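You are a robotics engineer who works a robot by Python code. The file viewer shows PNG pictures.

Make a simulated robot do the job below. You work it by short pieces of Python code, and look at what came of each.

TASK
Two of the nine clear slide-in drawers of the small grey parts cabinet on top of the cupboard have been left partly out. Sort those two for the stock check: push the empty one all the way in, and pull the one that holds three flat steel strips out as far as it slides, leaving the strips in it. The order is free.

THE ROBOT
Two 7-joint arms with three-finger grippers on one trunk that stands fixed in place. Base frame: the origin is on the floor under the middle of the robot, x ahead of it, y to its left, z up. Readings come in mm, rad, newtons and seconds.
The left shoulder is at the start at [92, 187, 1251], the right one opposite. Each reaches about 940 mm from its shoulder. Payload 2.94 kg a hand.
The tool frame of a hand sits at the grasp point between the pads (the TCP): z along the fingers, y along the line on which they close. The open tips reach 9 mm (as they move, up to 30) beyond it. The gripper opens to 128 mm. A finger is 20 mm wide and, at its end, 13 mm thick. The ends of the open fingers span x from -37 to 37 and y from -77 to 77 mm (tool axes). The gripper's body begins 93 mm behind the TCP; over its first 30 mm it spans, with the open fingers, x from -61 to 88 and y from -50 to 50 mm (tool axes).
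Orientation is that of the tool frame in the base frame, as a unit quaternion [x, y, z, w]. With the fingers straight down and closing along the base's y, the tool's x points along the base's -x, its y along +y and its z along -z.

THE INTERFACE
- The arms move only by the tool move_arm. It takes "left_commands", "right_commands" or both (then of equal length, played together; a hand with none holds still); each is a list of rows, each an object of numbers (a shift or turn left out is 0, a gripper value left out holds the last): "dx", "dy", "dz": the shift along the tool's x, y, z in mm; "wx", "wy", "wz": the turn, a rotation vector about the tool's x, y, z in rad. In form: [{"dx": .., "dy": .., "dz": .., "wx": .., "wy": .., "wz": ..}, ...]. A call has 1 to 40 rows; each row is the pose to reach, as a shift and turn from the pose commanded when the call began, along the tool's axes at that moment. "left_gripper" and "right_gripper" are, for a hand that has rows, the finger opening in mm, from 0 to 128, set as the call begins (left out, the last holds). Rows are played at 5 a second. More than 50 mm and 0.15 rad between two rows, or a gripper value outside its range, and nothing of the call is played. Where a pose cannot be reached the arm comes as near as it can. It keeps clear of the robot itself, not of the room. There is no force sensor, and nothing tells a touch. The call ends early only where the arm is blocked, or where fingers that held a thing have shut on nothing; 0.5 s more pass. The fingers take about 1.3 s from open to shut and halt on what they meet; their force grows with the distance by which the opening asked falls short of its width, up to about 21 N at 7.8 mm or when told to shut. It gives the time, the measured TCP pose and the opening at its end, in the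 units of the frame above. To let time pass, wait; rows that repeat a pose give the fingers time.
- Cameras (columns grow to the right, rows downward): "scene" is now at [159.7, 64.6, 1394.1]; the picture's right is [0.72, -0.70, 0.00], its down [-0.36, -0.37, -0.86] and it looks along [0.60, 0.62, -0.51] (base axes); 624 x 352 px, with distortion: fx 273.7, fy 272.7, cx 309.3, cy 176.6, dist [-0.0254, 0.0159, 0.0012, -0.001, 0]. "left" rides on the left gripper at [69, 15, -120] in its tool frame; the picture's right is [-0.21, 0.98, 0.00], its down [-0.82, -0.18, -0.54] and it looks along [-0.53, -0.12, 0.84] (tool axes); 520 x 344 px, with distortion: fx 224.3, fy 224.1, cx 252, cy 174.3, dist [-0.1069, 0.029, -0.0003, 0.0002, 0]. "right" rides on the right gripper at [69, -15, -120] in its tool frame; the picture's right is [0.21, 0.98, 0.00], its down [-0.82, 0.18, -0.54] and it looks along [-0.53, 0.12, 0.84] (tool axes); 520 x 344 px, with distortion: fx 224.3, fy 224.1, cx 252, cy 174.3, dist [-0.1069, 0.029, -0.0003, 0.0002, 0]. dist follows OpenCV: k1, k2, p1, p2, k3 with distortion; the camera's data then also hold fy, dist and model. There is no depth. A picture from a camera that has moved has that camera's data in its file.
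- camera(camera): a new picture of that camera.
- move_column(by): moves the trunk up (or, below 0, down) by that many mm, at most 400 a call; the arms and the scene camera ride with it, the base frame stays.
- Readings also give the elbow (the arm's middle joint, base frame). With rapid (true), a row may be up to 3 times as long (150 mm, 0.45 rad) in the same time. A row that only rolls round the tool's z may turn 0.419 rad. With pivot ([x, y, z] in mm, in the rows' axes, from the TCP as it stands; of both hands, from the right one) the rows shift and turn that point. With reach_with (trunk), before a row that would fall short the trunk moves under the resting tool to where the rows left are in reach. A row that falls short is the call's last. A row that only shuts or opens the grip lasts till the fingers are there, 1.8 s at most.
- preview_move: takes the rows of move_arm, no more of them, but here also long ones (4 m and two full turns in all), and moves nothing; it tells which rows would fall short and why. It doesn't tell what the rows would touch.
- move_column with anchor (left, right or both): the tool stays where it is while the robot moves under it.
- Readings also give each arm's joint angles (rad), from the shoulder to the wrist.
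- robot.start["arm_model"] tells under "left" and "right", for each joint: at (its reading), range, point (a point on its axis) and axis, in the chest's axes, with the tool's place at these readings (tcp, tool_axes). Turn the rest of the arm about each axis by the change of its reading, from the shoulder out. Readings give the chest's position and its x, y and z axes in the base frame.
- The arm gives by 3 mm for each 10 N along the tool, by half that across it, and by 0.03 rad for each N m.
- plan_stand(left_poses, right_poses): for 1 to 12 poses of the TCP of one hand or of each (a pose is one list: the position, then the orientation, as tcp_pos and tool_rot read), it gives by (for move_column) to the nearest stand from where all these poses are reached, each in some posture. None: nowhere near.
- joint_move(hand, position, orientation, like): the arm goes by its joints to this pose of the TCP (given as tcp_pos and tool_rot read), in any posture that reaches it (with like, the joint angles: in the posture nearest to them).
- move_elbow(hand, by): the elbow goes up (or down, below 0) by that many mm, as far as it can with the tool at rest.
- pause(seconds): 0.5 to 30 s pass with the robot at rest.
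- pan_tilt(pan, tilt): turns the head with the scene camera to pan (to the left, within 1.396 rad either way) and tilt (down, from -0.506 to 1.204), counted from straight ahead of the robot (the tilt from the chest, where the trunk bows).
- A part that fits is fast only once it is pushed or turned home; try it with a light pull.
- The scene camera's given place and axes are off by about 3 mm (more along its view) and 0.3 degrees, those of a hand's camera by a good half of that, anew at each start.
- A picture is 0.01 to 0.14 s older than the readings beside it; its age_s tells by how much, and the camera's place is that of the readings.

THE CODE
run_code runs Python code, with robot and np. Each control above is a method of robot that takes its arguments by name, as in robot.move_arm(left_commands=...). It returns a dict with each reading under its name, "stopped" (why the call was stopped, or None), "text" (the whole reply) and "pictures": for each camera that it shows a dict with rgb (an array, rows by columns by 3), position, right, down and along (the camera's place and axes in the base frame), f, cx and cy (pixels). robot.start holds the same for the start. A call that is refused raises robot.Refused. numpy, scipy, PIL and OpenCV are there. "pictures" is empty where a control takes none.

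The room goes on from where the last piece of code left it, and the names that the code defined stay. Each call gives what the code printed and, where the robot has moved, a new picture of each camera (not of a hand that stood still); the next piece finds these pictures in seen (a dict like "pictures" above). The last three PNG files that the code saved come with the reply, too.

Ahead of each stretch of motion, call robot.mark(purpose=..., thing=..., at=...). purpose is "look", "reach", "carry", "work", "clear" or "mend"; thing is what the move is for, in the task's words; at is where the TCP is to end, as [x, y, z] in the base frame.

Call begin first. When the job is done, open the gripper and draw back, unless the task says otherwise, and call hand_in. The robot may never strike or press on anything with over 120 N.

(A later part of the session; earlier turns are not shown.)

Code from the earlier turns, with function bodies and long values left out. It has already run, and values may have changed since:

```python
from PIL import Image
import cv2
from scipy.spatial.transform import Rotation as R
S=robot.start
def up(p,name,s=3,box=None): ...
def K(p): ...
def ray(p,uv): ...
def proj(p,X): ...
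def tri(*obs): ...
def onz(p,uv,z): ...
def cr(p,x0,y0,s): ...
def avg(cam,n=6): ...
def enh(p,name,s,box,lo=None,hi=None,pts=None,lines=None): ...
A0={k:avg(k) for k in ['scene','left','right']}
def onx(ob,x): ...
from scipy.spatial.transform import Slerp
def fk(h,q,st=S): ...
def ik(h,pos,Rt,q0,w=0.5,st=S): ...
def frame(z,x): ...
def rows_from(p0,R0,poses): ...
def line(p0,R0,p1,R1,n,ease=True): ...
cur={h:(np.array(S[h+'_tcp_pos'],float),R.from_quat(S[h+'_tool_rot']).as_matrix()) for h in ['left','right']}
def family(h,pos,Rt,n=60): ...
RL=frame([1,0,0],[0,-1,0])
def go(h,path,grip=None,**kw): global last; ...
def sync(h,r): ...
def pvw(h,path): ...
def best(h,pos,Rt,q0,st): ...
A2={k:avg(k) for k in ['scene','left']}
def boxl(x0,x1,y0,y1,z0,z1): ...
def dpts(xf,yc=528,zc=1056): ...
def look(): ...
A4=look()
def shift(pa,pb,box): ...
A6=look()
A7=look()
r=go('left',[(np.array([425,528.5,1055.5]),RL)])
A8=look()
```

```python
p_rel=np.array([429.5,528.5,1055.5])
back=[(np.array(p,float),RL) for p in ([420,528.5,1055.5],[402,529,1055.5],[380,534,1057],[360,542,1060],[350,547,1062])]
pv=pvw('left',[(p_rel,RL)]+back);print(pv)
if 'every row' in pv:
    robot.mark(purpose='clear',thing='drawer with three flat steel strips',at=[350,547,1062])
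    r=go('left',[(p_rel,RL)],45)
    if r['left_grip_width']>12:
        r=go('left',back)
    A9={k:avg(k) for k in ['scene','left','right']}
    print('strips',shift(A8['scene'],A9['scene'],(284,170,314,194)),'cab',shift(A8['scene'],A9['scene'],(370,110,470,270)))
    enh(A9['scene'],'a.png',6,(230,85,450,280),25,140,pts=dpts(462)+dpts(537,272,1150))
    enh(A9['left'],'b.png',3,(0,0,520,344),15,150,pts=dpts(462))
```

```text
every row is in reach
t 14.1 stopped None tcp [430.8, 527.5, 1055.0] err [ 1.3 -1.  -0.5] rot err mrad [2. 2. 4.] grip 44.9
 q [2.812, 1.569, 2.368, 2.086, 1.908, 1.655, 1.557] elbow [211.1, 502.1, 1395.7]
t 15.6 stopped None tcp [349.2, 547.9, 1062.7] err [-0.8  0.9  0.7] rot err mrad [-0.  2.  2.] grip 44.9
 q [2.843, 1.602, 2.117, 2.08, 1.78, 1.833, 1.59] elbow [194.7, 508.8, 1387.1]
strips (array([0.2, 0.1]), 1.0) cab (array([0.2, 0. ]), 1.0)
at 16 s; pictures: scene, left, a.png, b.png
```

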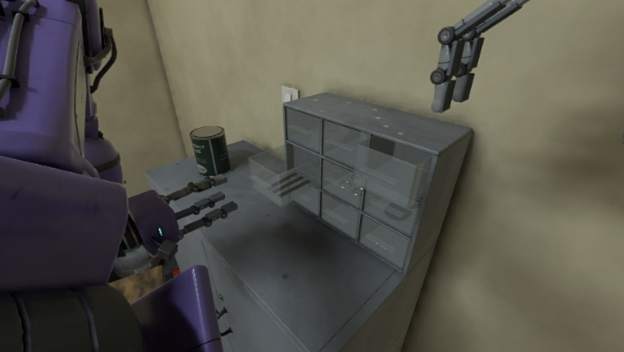

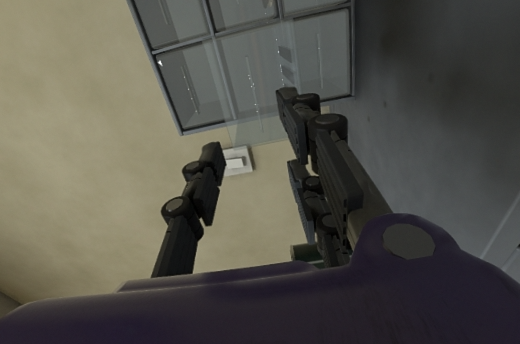

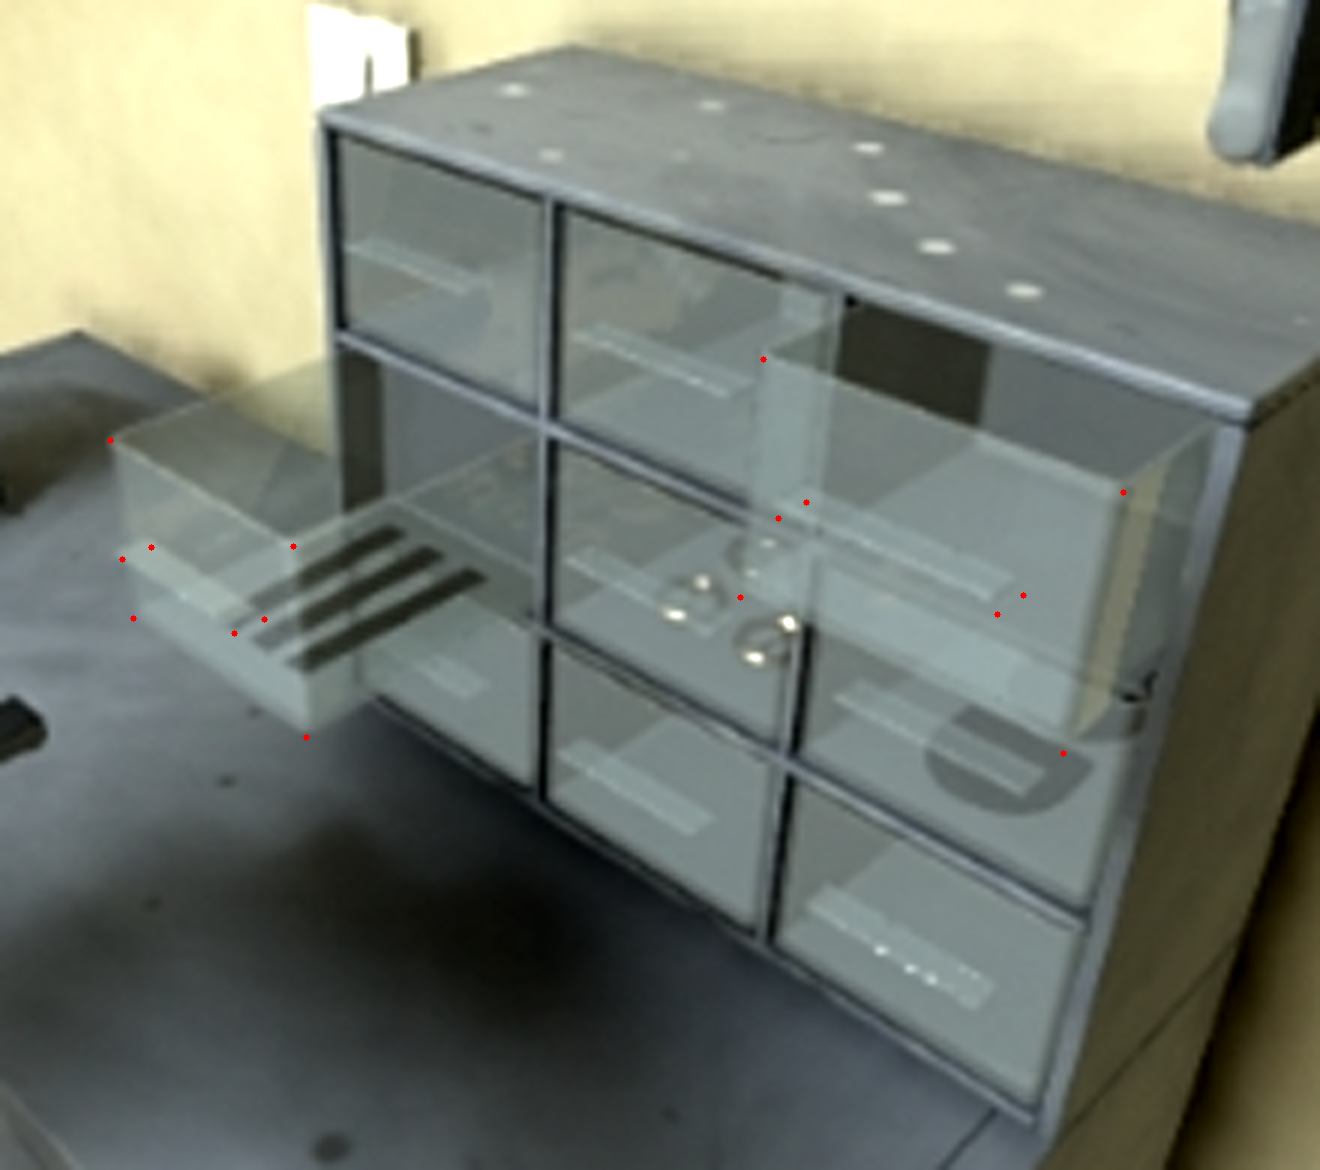

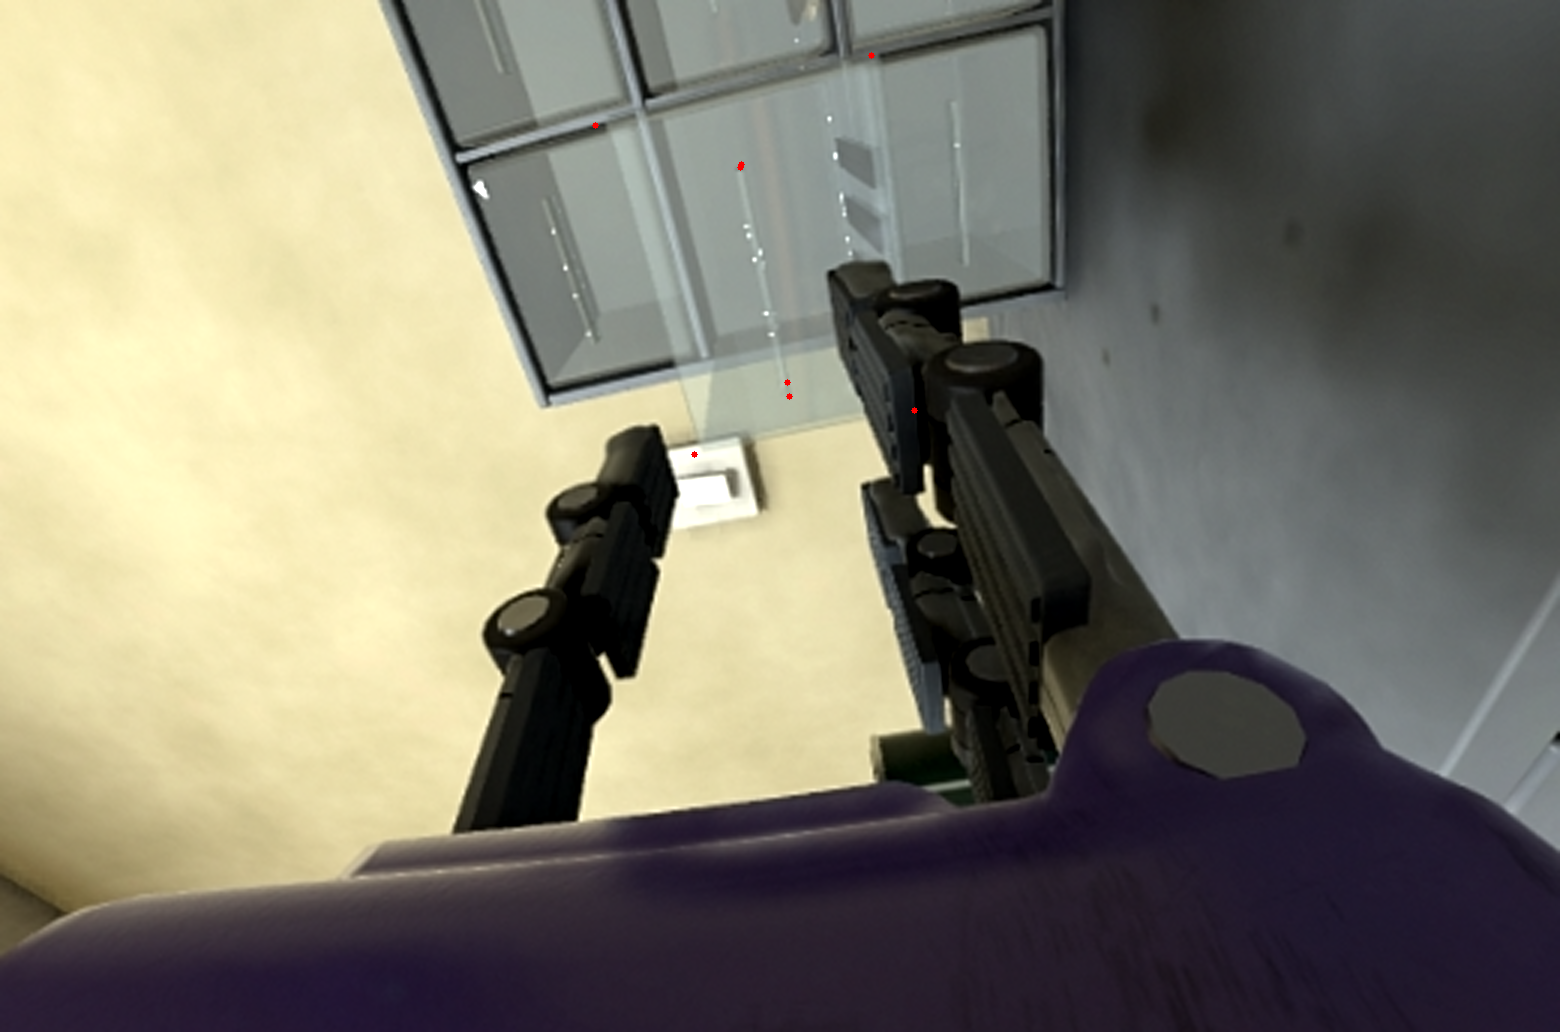

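```python
def Rp(pitch,yaw): return R.from_euler('z',yaw,degrees=True).as_matrix()@frame([np.cos(np.radians(pitch)),0,-np.sin(np.radians(pitch))],[0,0,-1])
tips=np.array([[x,y,28] for x in (-37,-17,17,37) for y in (0,13)]+[[x,y,29] for x in (-10,10) for y in (0,-13)],float)
for pitch,yaw in ((45,20),(45,30),(40,30),(50,25),(35,35)):
    Rt=Rp(pitch,yaw);T=tips@Rt.T;i=np.argsort(-T[:,0]);lead=T[i[0]]
    pre=np.array([512,272,1174])-lead
    path=line(*cur['right'],pre,Rt,12)+[(pre+[d,0,0],Rt) for d in (20,40,60,78)]
    q=np.array(S['right_joint angles']);print(pitch,yaw,'lead',lead,'next',(T[i[1:5]]-lead).round().tolist())
    for k,(p,Rr) in enumerate(path):
        q,e=ik('right',p,Rr,q);pts=fk('right',q)[2]
        if k in (11,15): print('  ',np.round(q,2).tolist(),round(e,1),pts[3],pts[4],pts[5])
    print('  ',pvw('right',path))
```

```text
45 20 lead [43.2 15.7  6.4] next [[-4.0, 12.0, 0.0], [-13.0, -19.0, -20.0], [-13.0, -5.0, -14.0], [-17.0, -6.0, -20.0]]
   [2.33, 0.39, -1.29, 1.93, -2.06, 1.6, -1.43] 0.0 [ 435.9 -114.  1355.5] [ 413.8   -4.2 1355.4] [ 310.7  198.7 1335.9]
   [2.28, 0.44, -1.32, 1.77, -2.09, 1.47, -1.61] 0.0 [ 443.2 -134.2 1343.5] [ 445.6  -22.3 1346.7] [ 388.7  198.7 1335.9]
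   every row is in reach
45 30 lead [39.8 23.   6.4] next [[-6.0, 11.0, 0.0], [-9.0, -20.0, -20.0], [-12.0, -7.0, -14.0], [-16.0, -9.0, -20.0]]
   [2.25, 0.47, -1.24, 2.0, -2.1, 1.51, -1.6] 0.0 [ 447.4 -150.2 1335.6] [ 427.1  -40.1 1341.1] [ 326.5  164.9 1335.9]
   [2.2, 0.52, -1.26, 1.83, -2.11, 1.38, -1.79] 0.0 [ 451.8 -169.  1323.5] [ 456.8  -57.4 1332.3] [ 404.5  164.9 1335.9]
   every row is in reach
40 30 lead [39.2 22.6 10.3] next [[-6.0, 11.0, 0.0], [-8.0, -20.0, -21.0], [-11.0, -6.0, -15.0], [-14.0, -8.0, -21.0]]
   [2.24, 0.48, -1.28, 2.06, -2.21, 1.51, -1.54] 0.0 [ 448.5 -151.3 1331.8] [ 423.8  -42.1 1331.9] [ 314.9  158.2 1316.6]
   [2.2, 0.53, -1.3, 1.89, -2.22, 1.36, -1.71] 0.0 [ 452.7 -173.9 1320.6] [ 453.6  -61.9 1323.8] [ 392.9  158.2 1316.6]
   every row is in reach
50 25 lead [42.  19.6  2.3] next [[-5.0, 12.0, 0.0], [-13.0, -20.0, -18.0], [-14.0, -6.0, -13.0], [-18.0, -8.0, -18.0]]
   [2.29, 0.43, -1.24, 1.91, -1.98, 1.55, -1.58] 0.0 [ 441.5 -131.2 1348. ] [ 424.8  -20.7 1356. ] [ 331.3  187.8 1354. ]
   [2.25, 0.47, -1.26, 1.73, -2.0, 1.45, -1.77] 0.0 [ 447.1 -147.1 1335.6] [ 455.2  -35.9 1346.9] [ 409.4  187.8 1354. ]
   every row is in reach
35 35 lead [36.2 25.3 14.2] next [[-5.0, -19.0, -23.0], [-7.0, 11.0, 0.0], [-9.0, -7.0, -16.0], [-12.0, -8.0, -23.0]]
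   [2.18, 0.52, -1.29, 2.13, -2.35, 1.45, -1.57] 0.0 [ 454.2 -172.6 1312.7] [ 428.1  -63.7 1311.3] [ 316.1  134.8 1296.3]
   [2.14, 0.58, -1.31, 1.96, -2.35, 1.28, -1.74] 0.0 [ 456.1 -196.8 1303.6] [ 456.4  -84.8 1304.7] [ 394.1  134.8 1296.3]
   every row is in reach
at 16 s; pictures: scene
```

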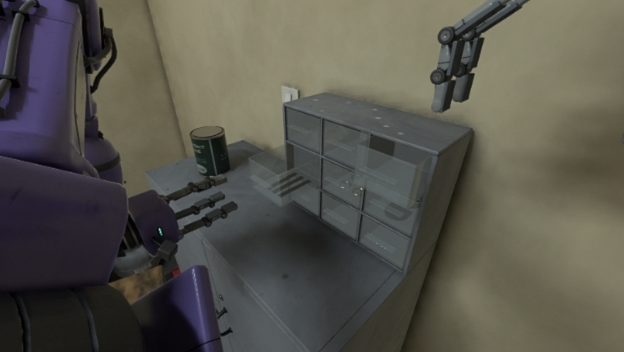

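```python
RR=Rp(45,22);T=tips@RR.T;lead=T[np.argmax(T[:,0])]
pre=np.array([510,272,1174])-lead;print(pre)
path=line(*cur['right'],pre,RR,12)
pv=pvw('right',path+[(pre+[d,0,0],RR) for d in (20,40,60,82)]);print(pv)
if 'every row' in pv:
    robot.mark(purpose='reach',thing='empty drawer',at=pre.tolist())
    r=go('right',path,0)
    B1={k:avg(k) for k in ['scene','right']}
    enh(B1['right'],'b.png',3,(0,0,520,344),10,150,pts=dpts(537,272,1150))
    enh(B1['scene'],'a.png',2,(0,0,624,352),10,150,pts=dpts(537,272,1150))
```

```text
[ 467.4  254.8 1167.6]
every row is in reach
t 18.3 stopped None tcp [466.4, 254.7, 1166.5] err [-1.  -0.1 -1.1] rot err mrad [-2.5 -3.7  2.5] grip 0.3
 q [2.471, 0.436, -1.436, 1.95, -1.976, 1.421, -1.374] elbow [416.2, -116.9, 1404.6]
at 19 s; pictures: scene, right, b.png, a.png
```

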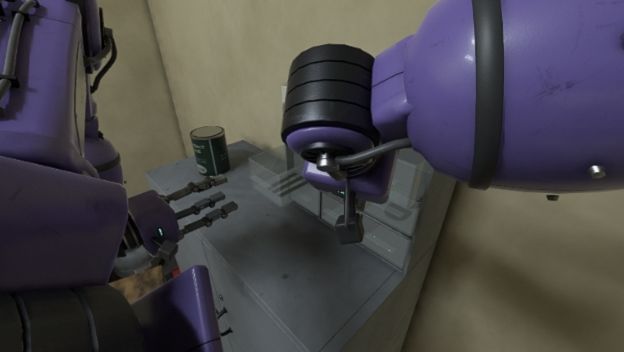

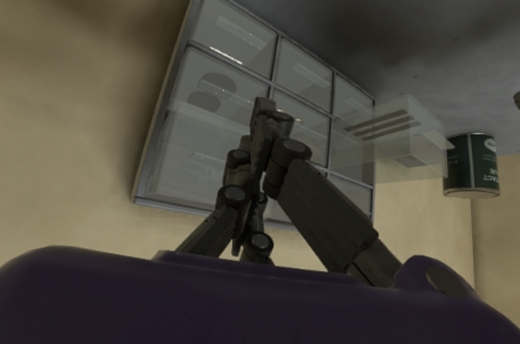

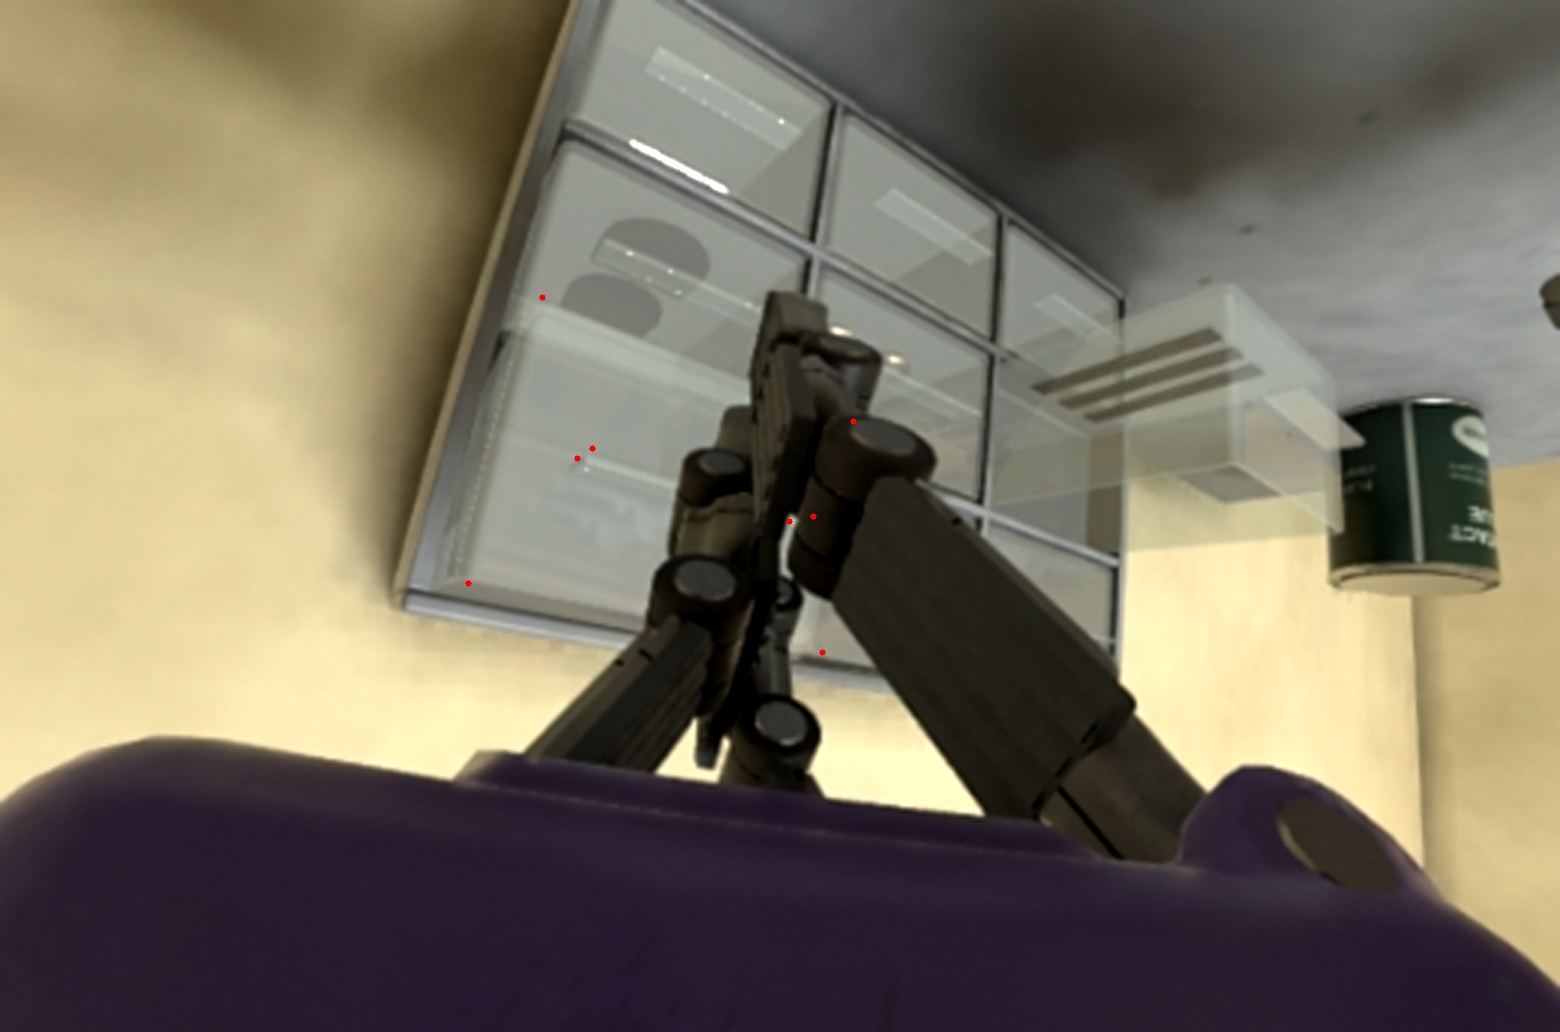

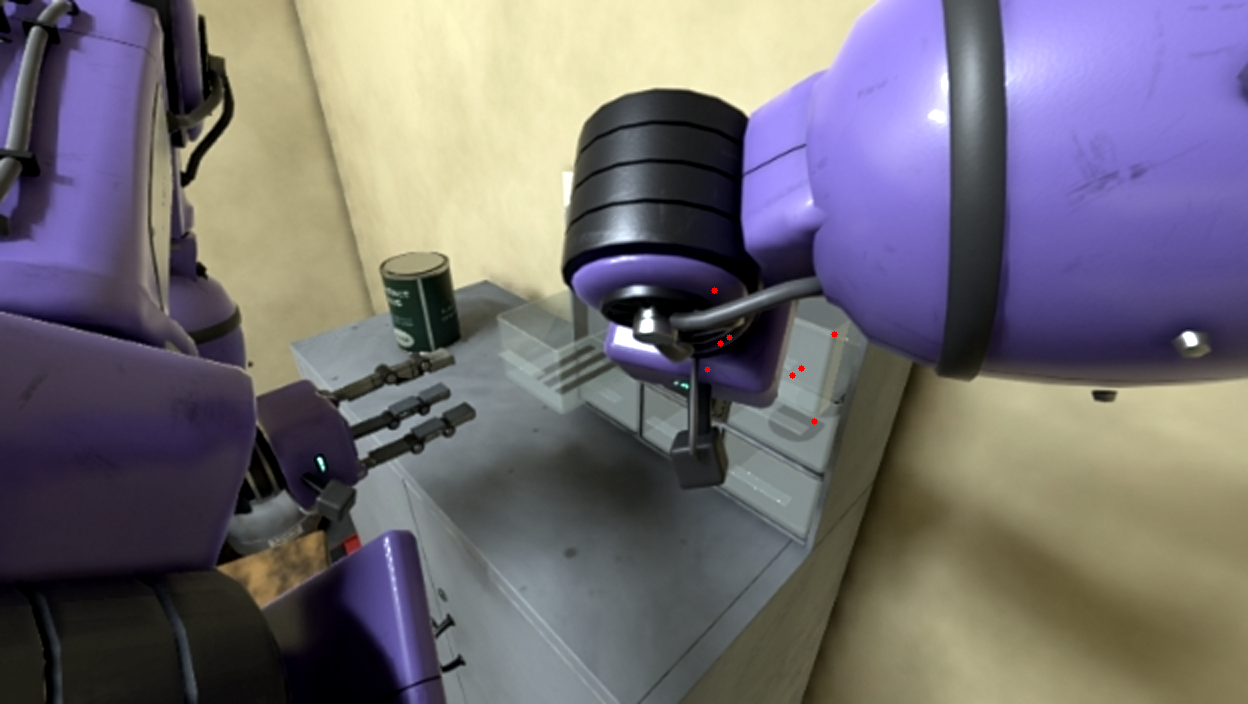

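```python
end=pre+[76,0,0]
robot.mark(purpose='work',thing='empty drawer',at=end.tolist())
r=go('right',[(pre+[d,0,0],RR) for d in (8,18,28,39,50,60,68,73,76)])
print(fk('right',r['right_joint angles'])[0])
B2={k:avg(k) for k in ['scene','right']}
enh(B2['right'],'b.png',4,(60,0,400,260),10,150,pts=dpts(585,272,1150)+dpts(585,272,1056))
```

```text
t 21.7 stopped None tcp [542.0, 255.1, 1167.2] err [-1.4  0.3 -0.4] rot err mrad [-3.6 -2.1  4.4] grip 0.3
 q [2.414, 0.478, -1.466, 1.794, -1.998, 1.316, -1.557] elbow [426.1, -140.5, 1387.0]
[ 541.7  256.1 1168.7]
at 23 s; pictures: scene, right, b.png
```

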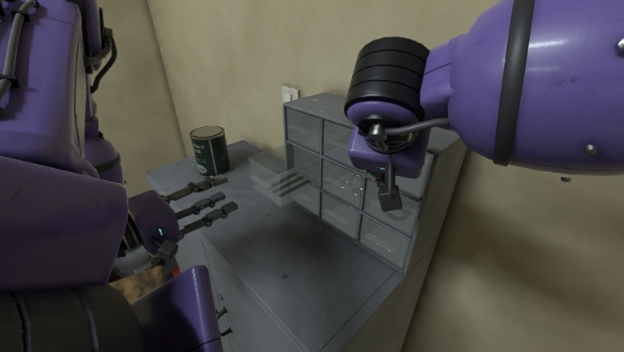

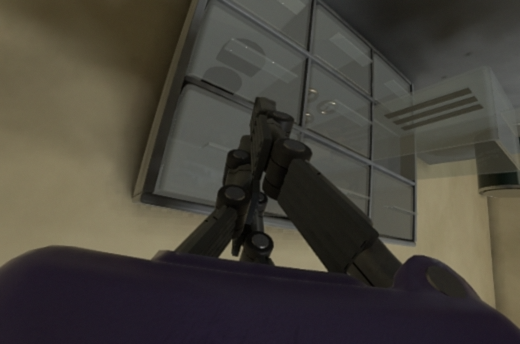

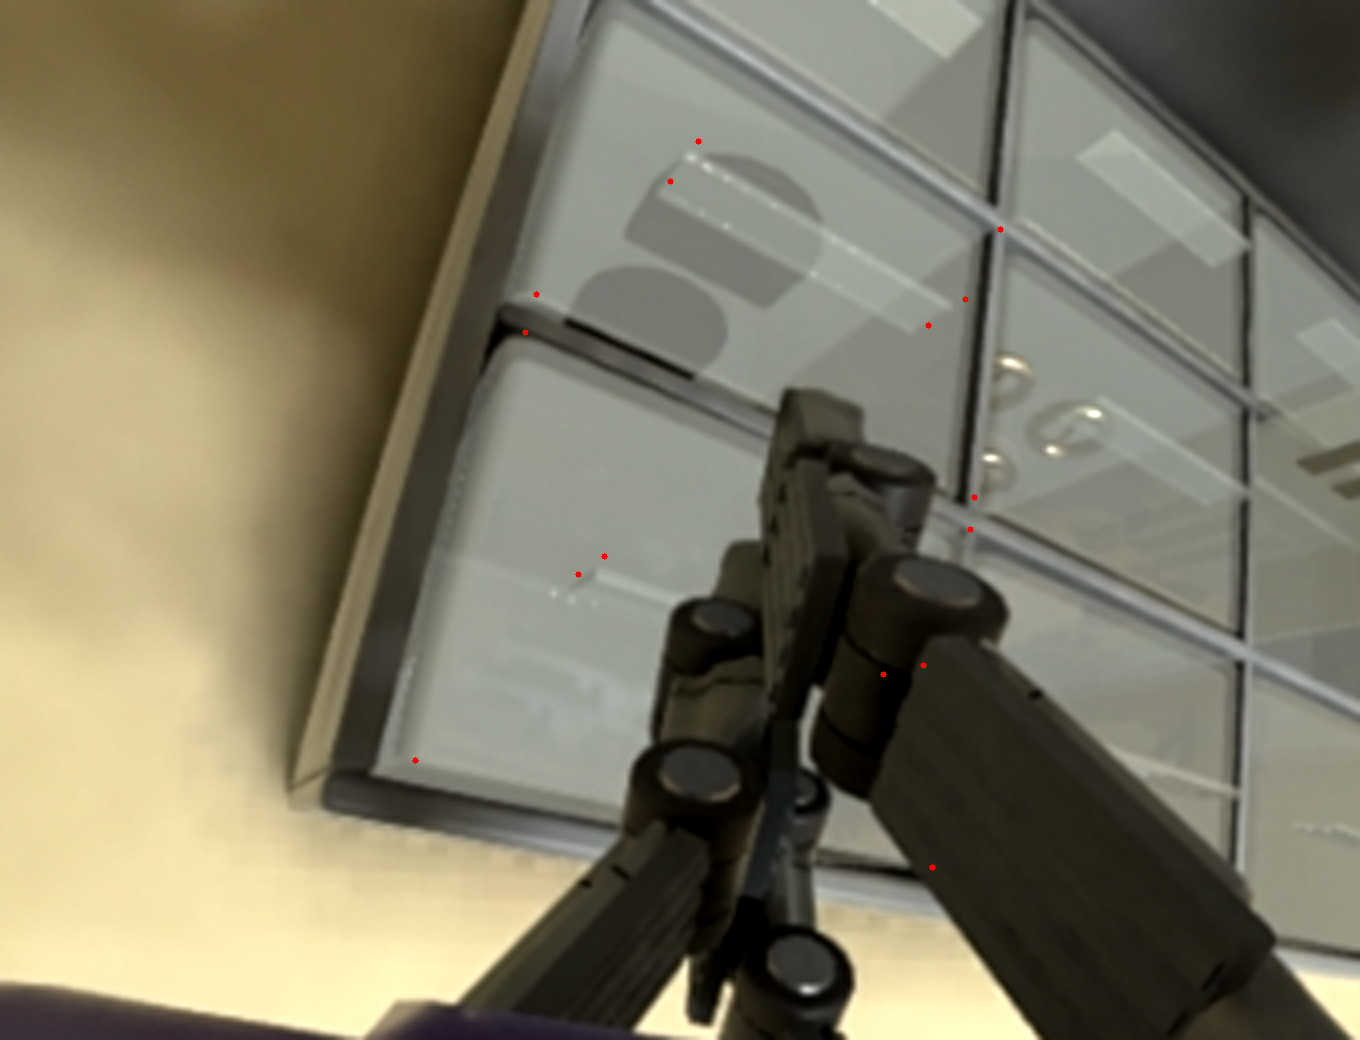

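```python
robot.mark(purpose='work',thing='empty drawer',at=(pre+[79,0,0]).tolist())
r=go('right',[(pre+[79,0,0],RR)])
print(fk('right',r['right_joint angles'])[0])
B3={k:avg(k,3) for k in ['scene','right']}
enh(B3['right'],'b.png',4,(60,0,400,260),10,150,pts=dpts(585,272,1150)+dpts(585,272,1056))
print('cab',shift(B2['scene'],B3['scene'],(320,205,420,270)),'frame in hand cam',shift(B2['right'],B3['right'],(300,20,400,90)))
```

```text
t 23.5 stopped None tcp [545.0, 254.5, 1166.9] err [-1.4 -0.3 -0.7] rot err mrad [-3.6 -2.1  4.4] grip 0.3
 q [2.41, 0.48, -1.468, 1.785, -1.998, 1.311, -1.566] elbow [426.9, -141.0, 1386.9]
[ 546.1  255.2 1167.9]
cab (array([ 0. , -0.1]), 0.99) frame in hand cam (array([ 2. , -1.5]), 1.0)
at 24 s; pictures: scene, right, b.png
```

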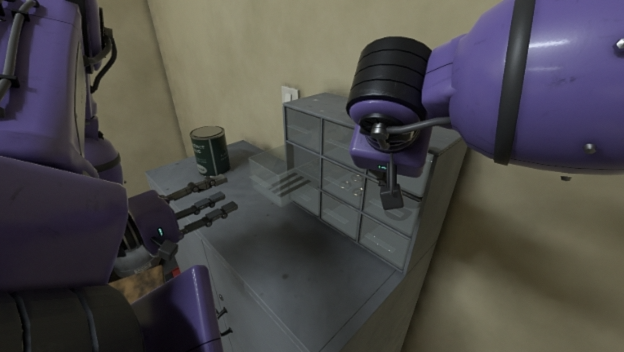

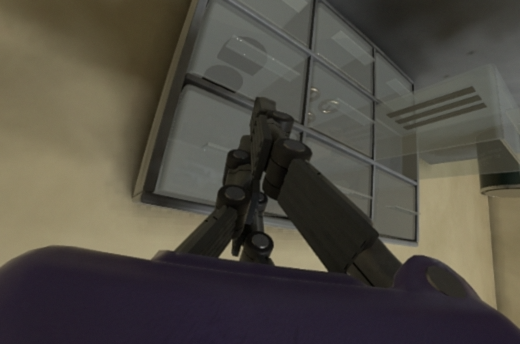

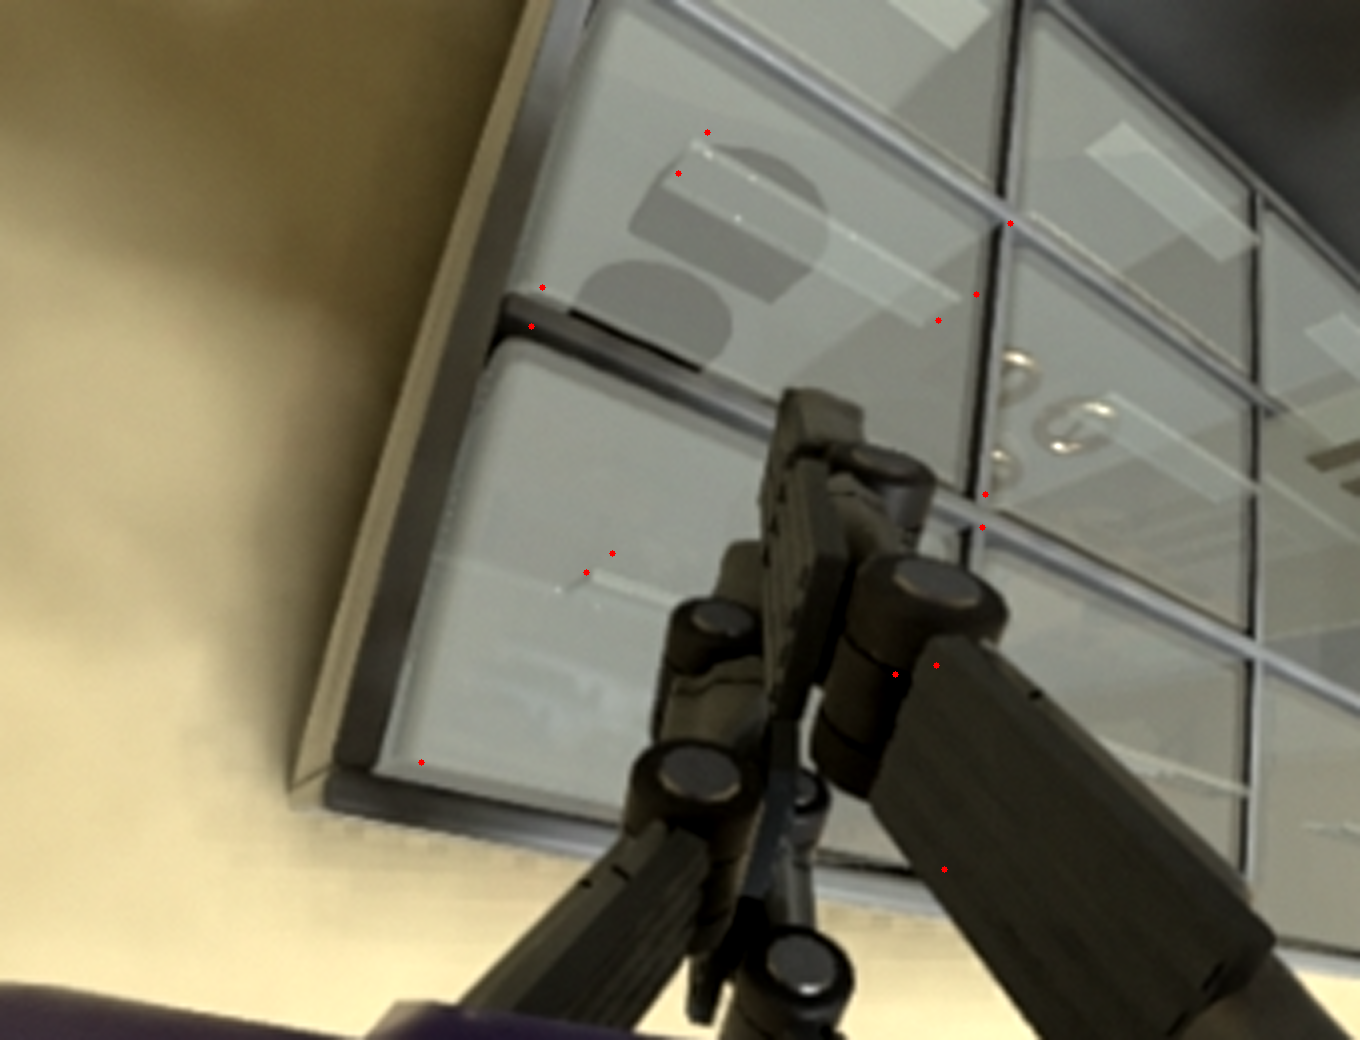

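```python
robot.mark(purpose='work',thing='empty drawer',at=(pre+[82.5,0,0]).tolist())
r=go('right',[(pre+[82.5,0,0],RR)])
print(fk('right',r['right_joint angles'])[0])
B4={k:avg(k,2) for k in ['scene','right']}
enh(B4['right'],'b.png',4,(60,0,400,260),10,150,pts=dpts(585,272,1150)+dpts(585,272,1056))
print('cab',shift(B3['scene'],B4['scene'],(320,205,420,270)),'frame in hand cam',shift(B3['right'],B4['right'],(300,20,400,90)))
```

```text
t 24.6 stopped None tcp [546.9, 254.5, 1167.4] err [-3.  -0.3 -0.2] rot err mrad [-1.8 -1.7  5.2] grip 0.3
 q [2.409, 0.48, -1.468, 1.78, -1.998, 1.307, -1.571] elbow [426.9, -141.0, 1386.9]
[ 547.7  255.9 1168.3]
cab (array([ 0. , -0.1]), 0.99) frame in hand cam (array([ 1. , -0.6]), 1.0)
at 25 s; pictures: scene, b.png
```

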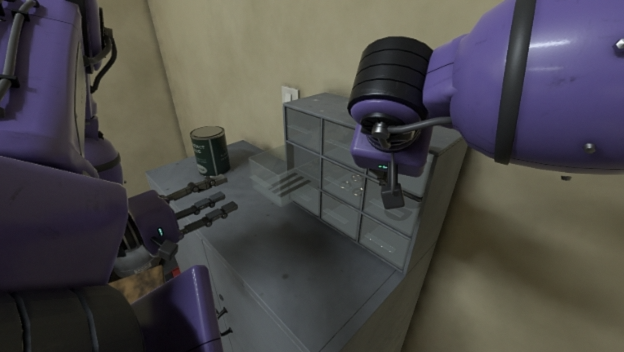

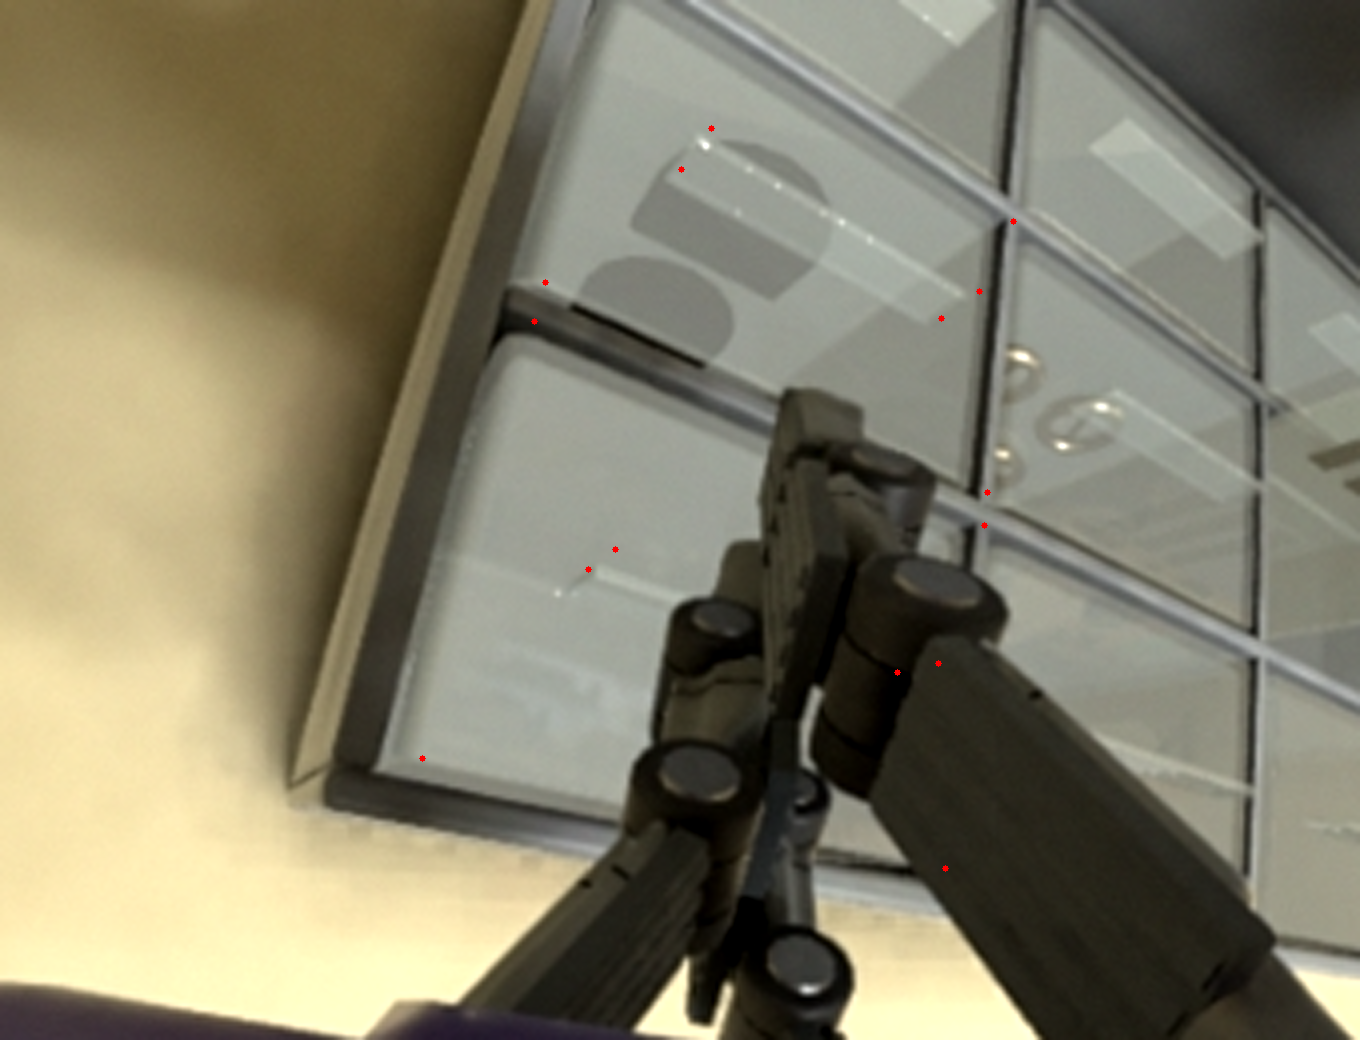

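```python
def ony(ob,y):
    o,d=ray(*ob);return o+d*(y-o[1])/d[1]
c4=cr(B4['right'],60,0,4)
for n,ob in dict(top_outer=c4(597,571),mid_outer=c4(700,136),top_inner=c4(563,592),mid_inner=c4(667,178)).items(): print(n,ony(ob,234))
def rect(p,x,name,y0=190,y1=470,z0=990,z1=1215,s=5,lo=20,hi=130):
    Y,Z=np.meshgrid(np.linspace(y1,y0,(y1-y0)*s),np.linspace(z1,z0,(z1-z0)*s))
    X=np.stack([np.full(Y.shape,x),Y,Z],-1)-p['position']
    w=X@p['along'];u=X@p['right']/w;v=X@p['down']/w;k1,k2,p1,p2,_=p['dist'];r2=u*u+v*v;g=1+k1*r2+k2*r2*r2
    U=(u*g+2*p1*u*v+p2*(r2+2*u*u))*p['f']+p['cx'];V=(v*g+p1*(r2+2*v*v)+2*p2*u*v)*p['fy']+p['cy']
    im=cv2.remap(np.asarray(p['rgb'],np.float32),U.astype(np.float32),V.astype(np.float32),cv2.INTER_CUBIC)
    Image.fromarray(np.clip((im-lo)/(hi-lo)*255,0,255).astype(np.uint8)).save(name)
rect(B4['right'],586,'a.png')
```

```text
top_outer [ 575.5  234.  1153.2]
mid_outer [ 573.5  234.  1056.8]
top_inner [ 595.1  234.  1152.7]
mid_inner [ 590.6  234.  1054.9]
at 25 s; pictures: a.png
```

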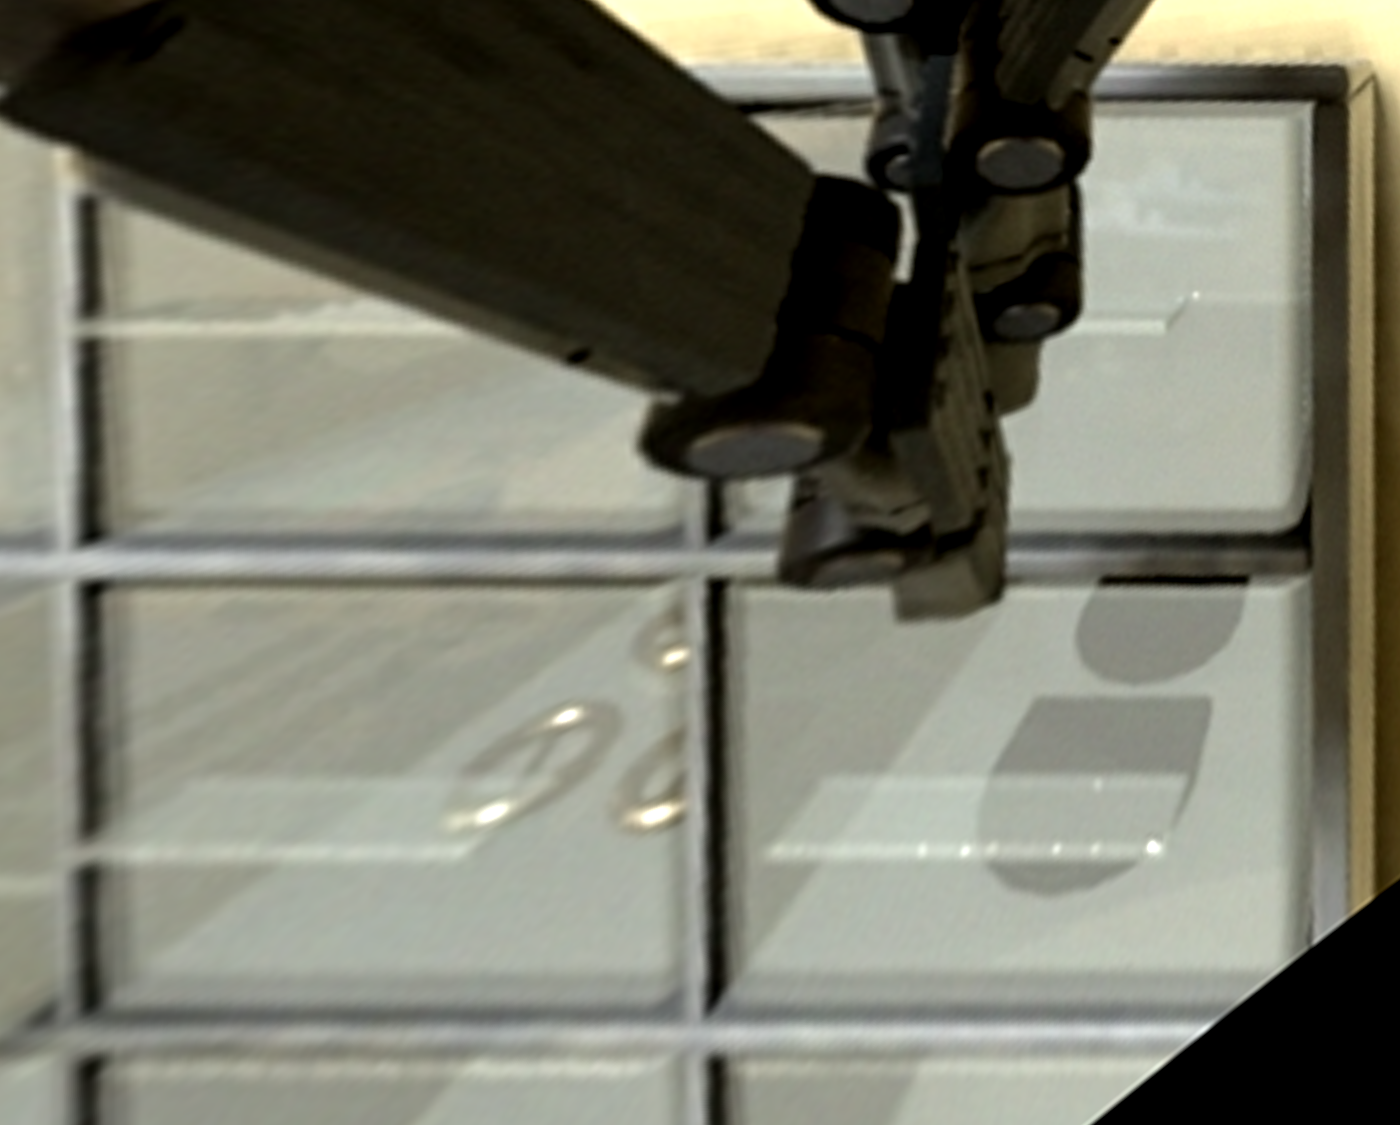

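```python
p0=cur['right'][0];pc=np.array([465,250,1185.]);p1=np.array([470,125,1270.]);R1=Rp(75,10)
sl=Slerp([0,1],R.from_matrix([RR,R1]));path=[]
for i in range(1,11):
    t=i/10;s=0.6*t+0.4*(3*t*t-2*t**3)
    path.append(((1-s)**2*p0+2*s*(1-s)*pc+s*s*p1,sl(min(1,s**1.4)).as_matrix()))
pv=pvw('right',path);print(pv)
if 'every row' in pv:
    robot.mark(purpose='clear',thing='empty drawer',at=p1.tolist())
    r=go('right',path,80)
    B5={k:avg(k,4) for k in ['scene','right','left']}
    enh(B5['scene'],'a.png',6,(230,85,450,280),25,140)
    rect(B5['scene'],588,'b.png',y0=180,y1=620,z0=890,z1=1220,s=3,lo=40,hi=130)
    print('strips',shift(A8['scene'],B5['scene'],(284,170,314,194)),'cab',shift(A8['scene'],B5['scene'],(320,215,420,270)),'cab vs start',shift(A0['scene'],B5['scene'],(320,215,420,270)),'can',shift(A2['scene'],B5['scene'],(190,120,232,165)))
```

```text
every row is in reach
t 29.5 stopped None tcp [468.0, 124.5, 1269.1] err [-2.  -0.5 -0.9] rot err mrad [ 3.3 -5.8  3.6] grip 79.9
 q [2.492, 0.714, -1.23, 1.733, -1.279, 1.674, -1.707] elbow [407.4, -218.5, 1433.1]
strips (array([0.5, 0.1]), 1.0) cab (array([0.2, 0. ]), 0.99) cab vs start (array([0. , 0.2]), 0.62) can (array([0. , 0.1]), 1.0)
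at 29 s; pictures: scene, right, a.png, b.png
```

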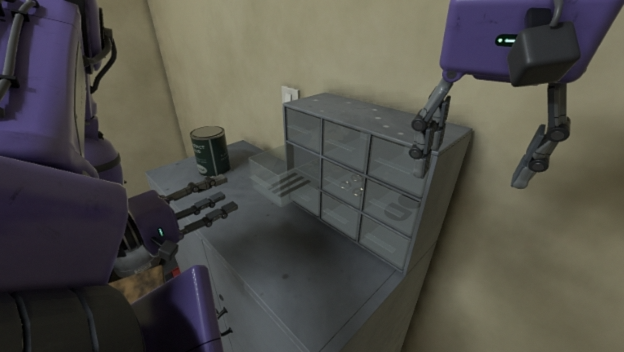

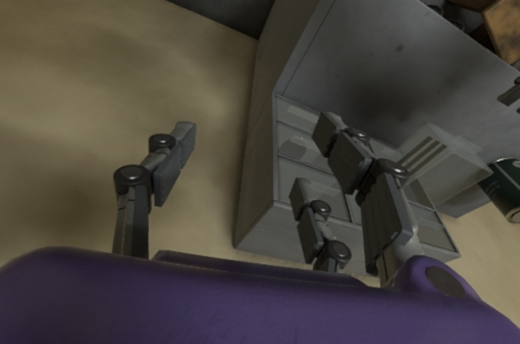

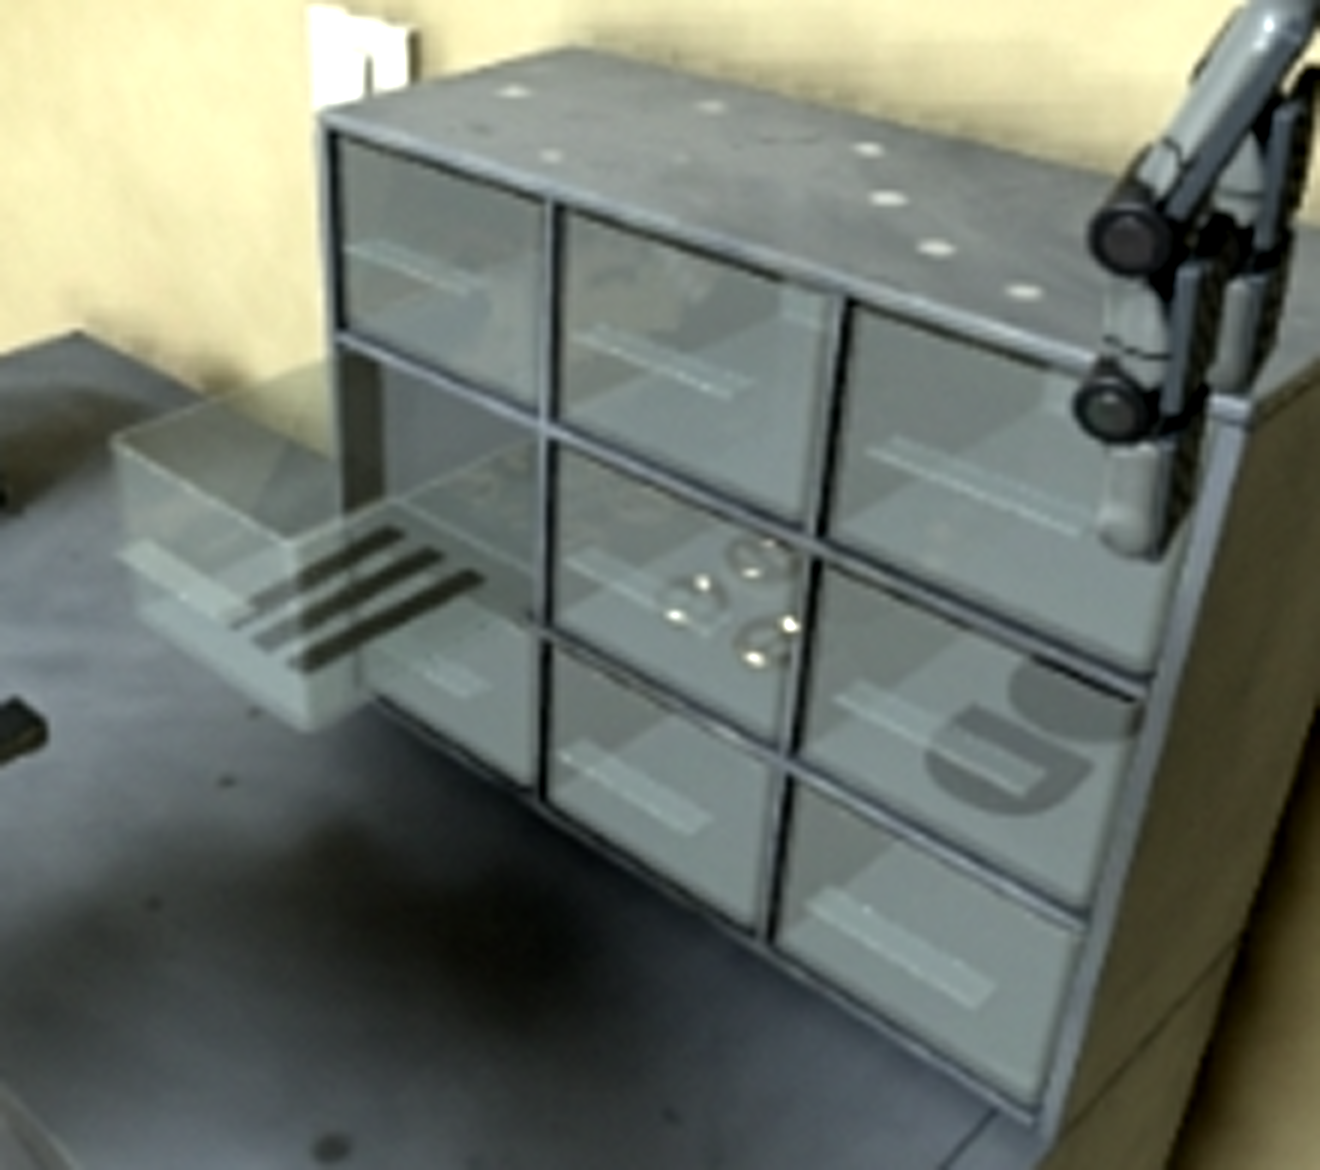

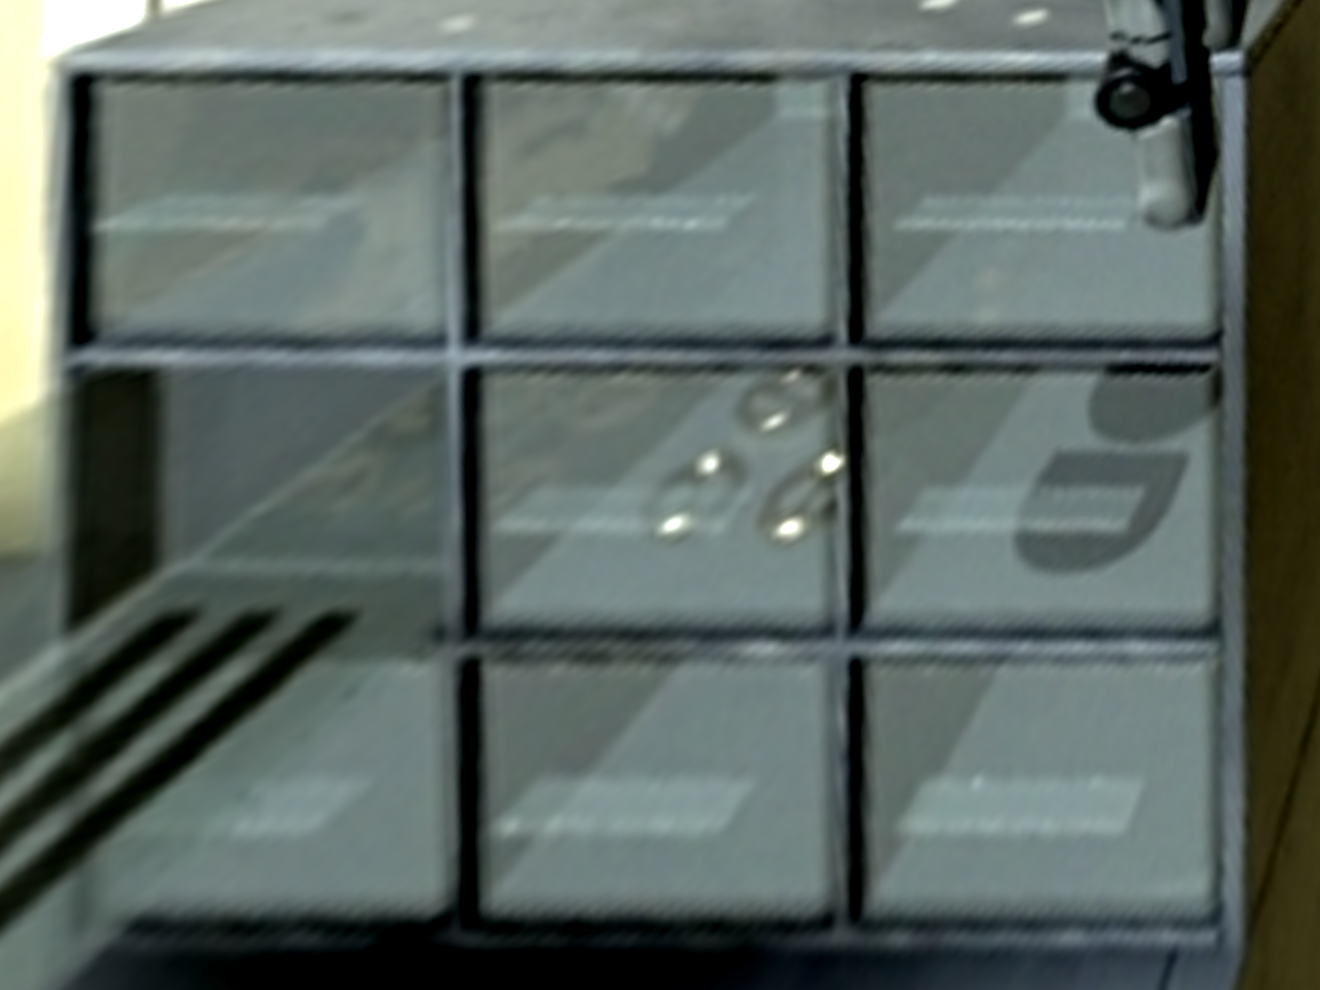

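Request:
hand_in()

```text
Handed in.
```

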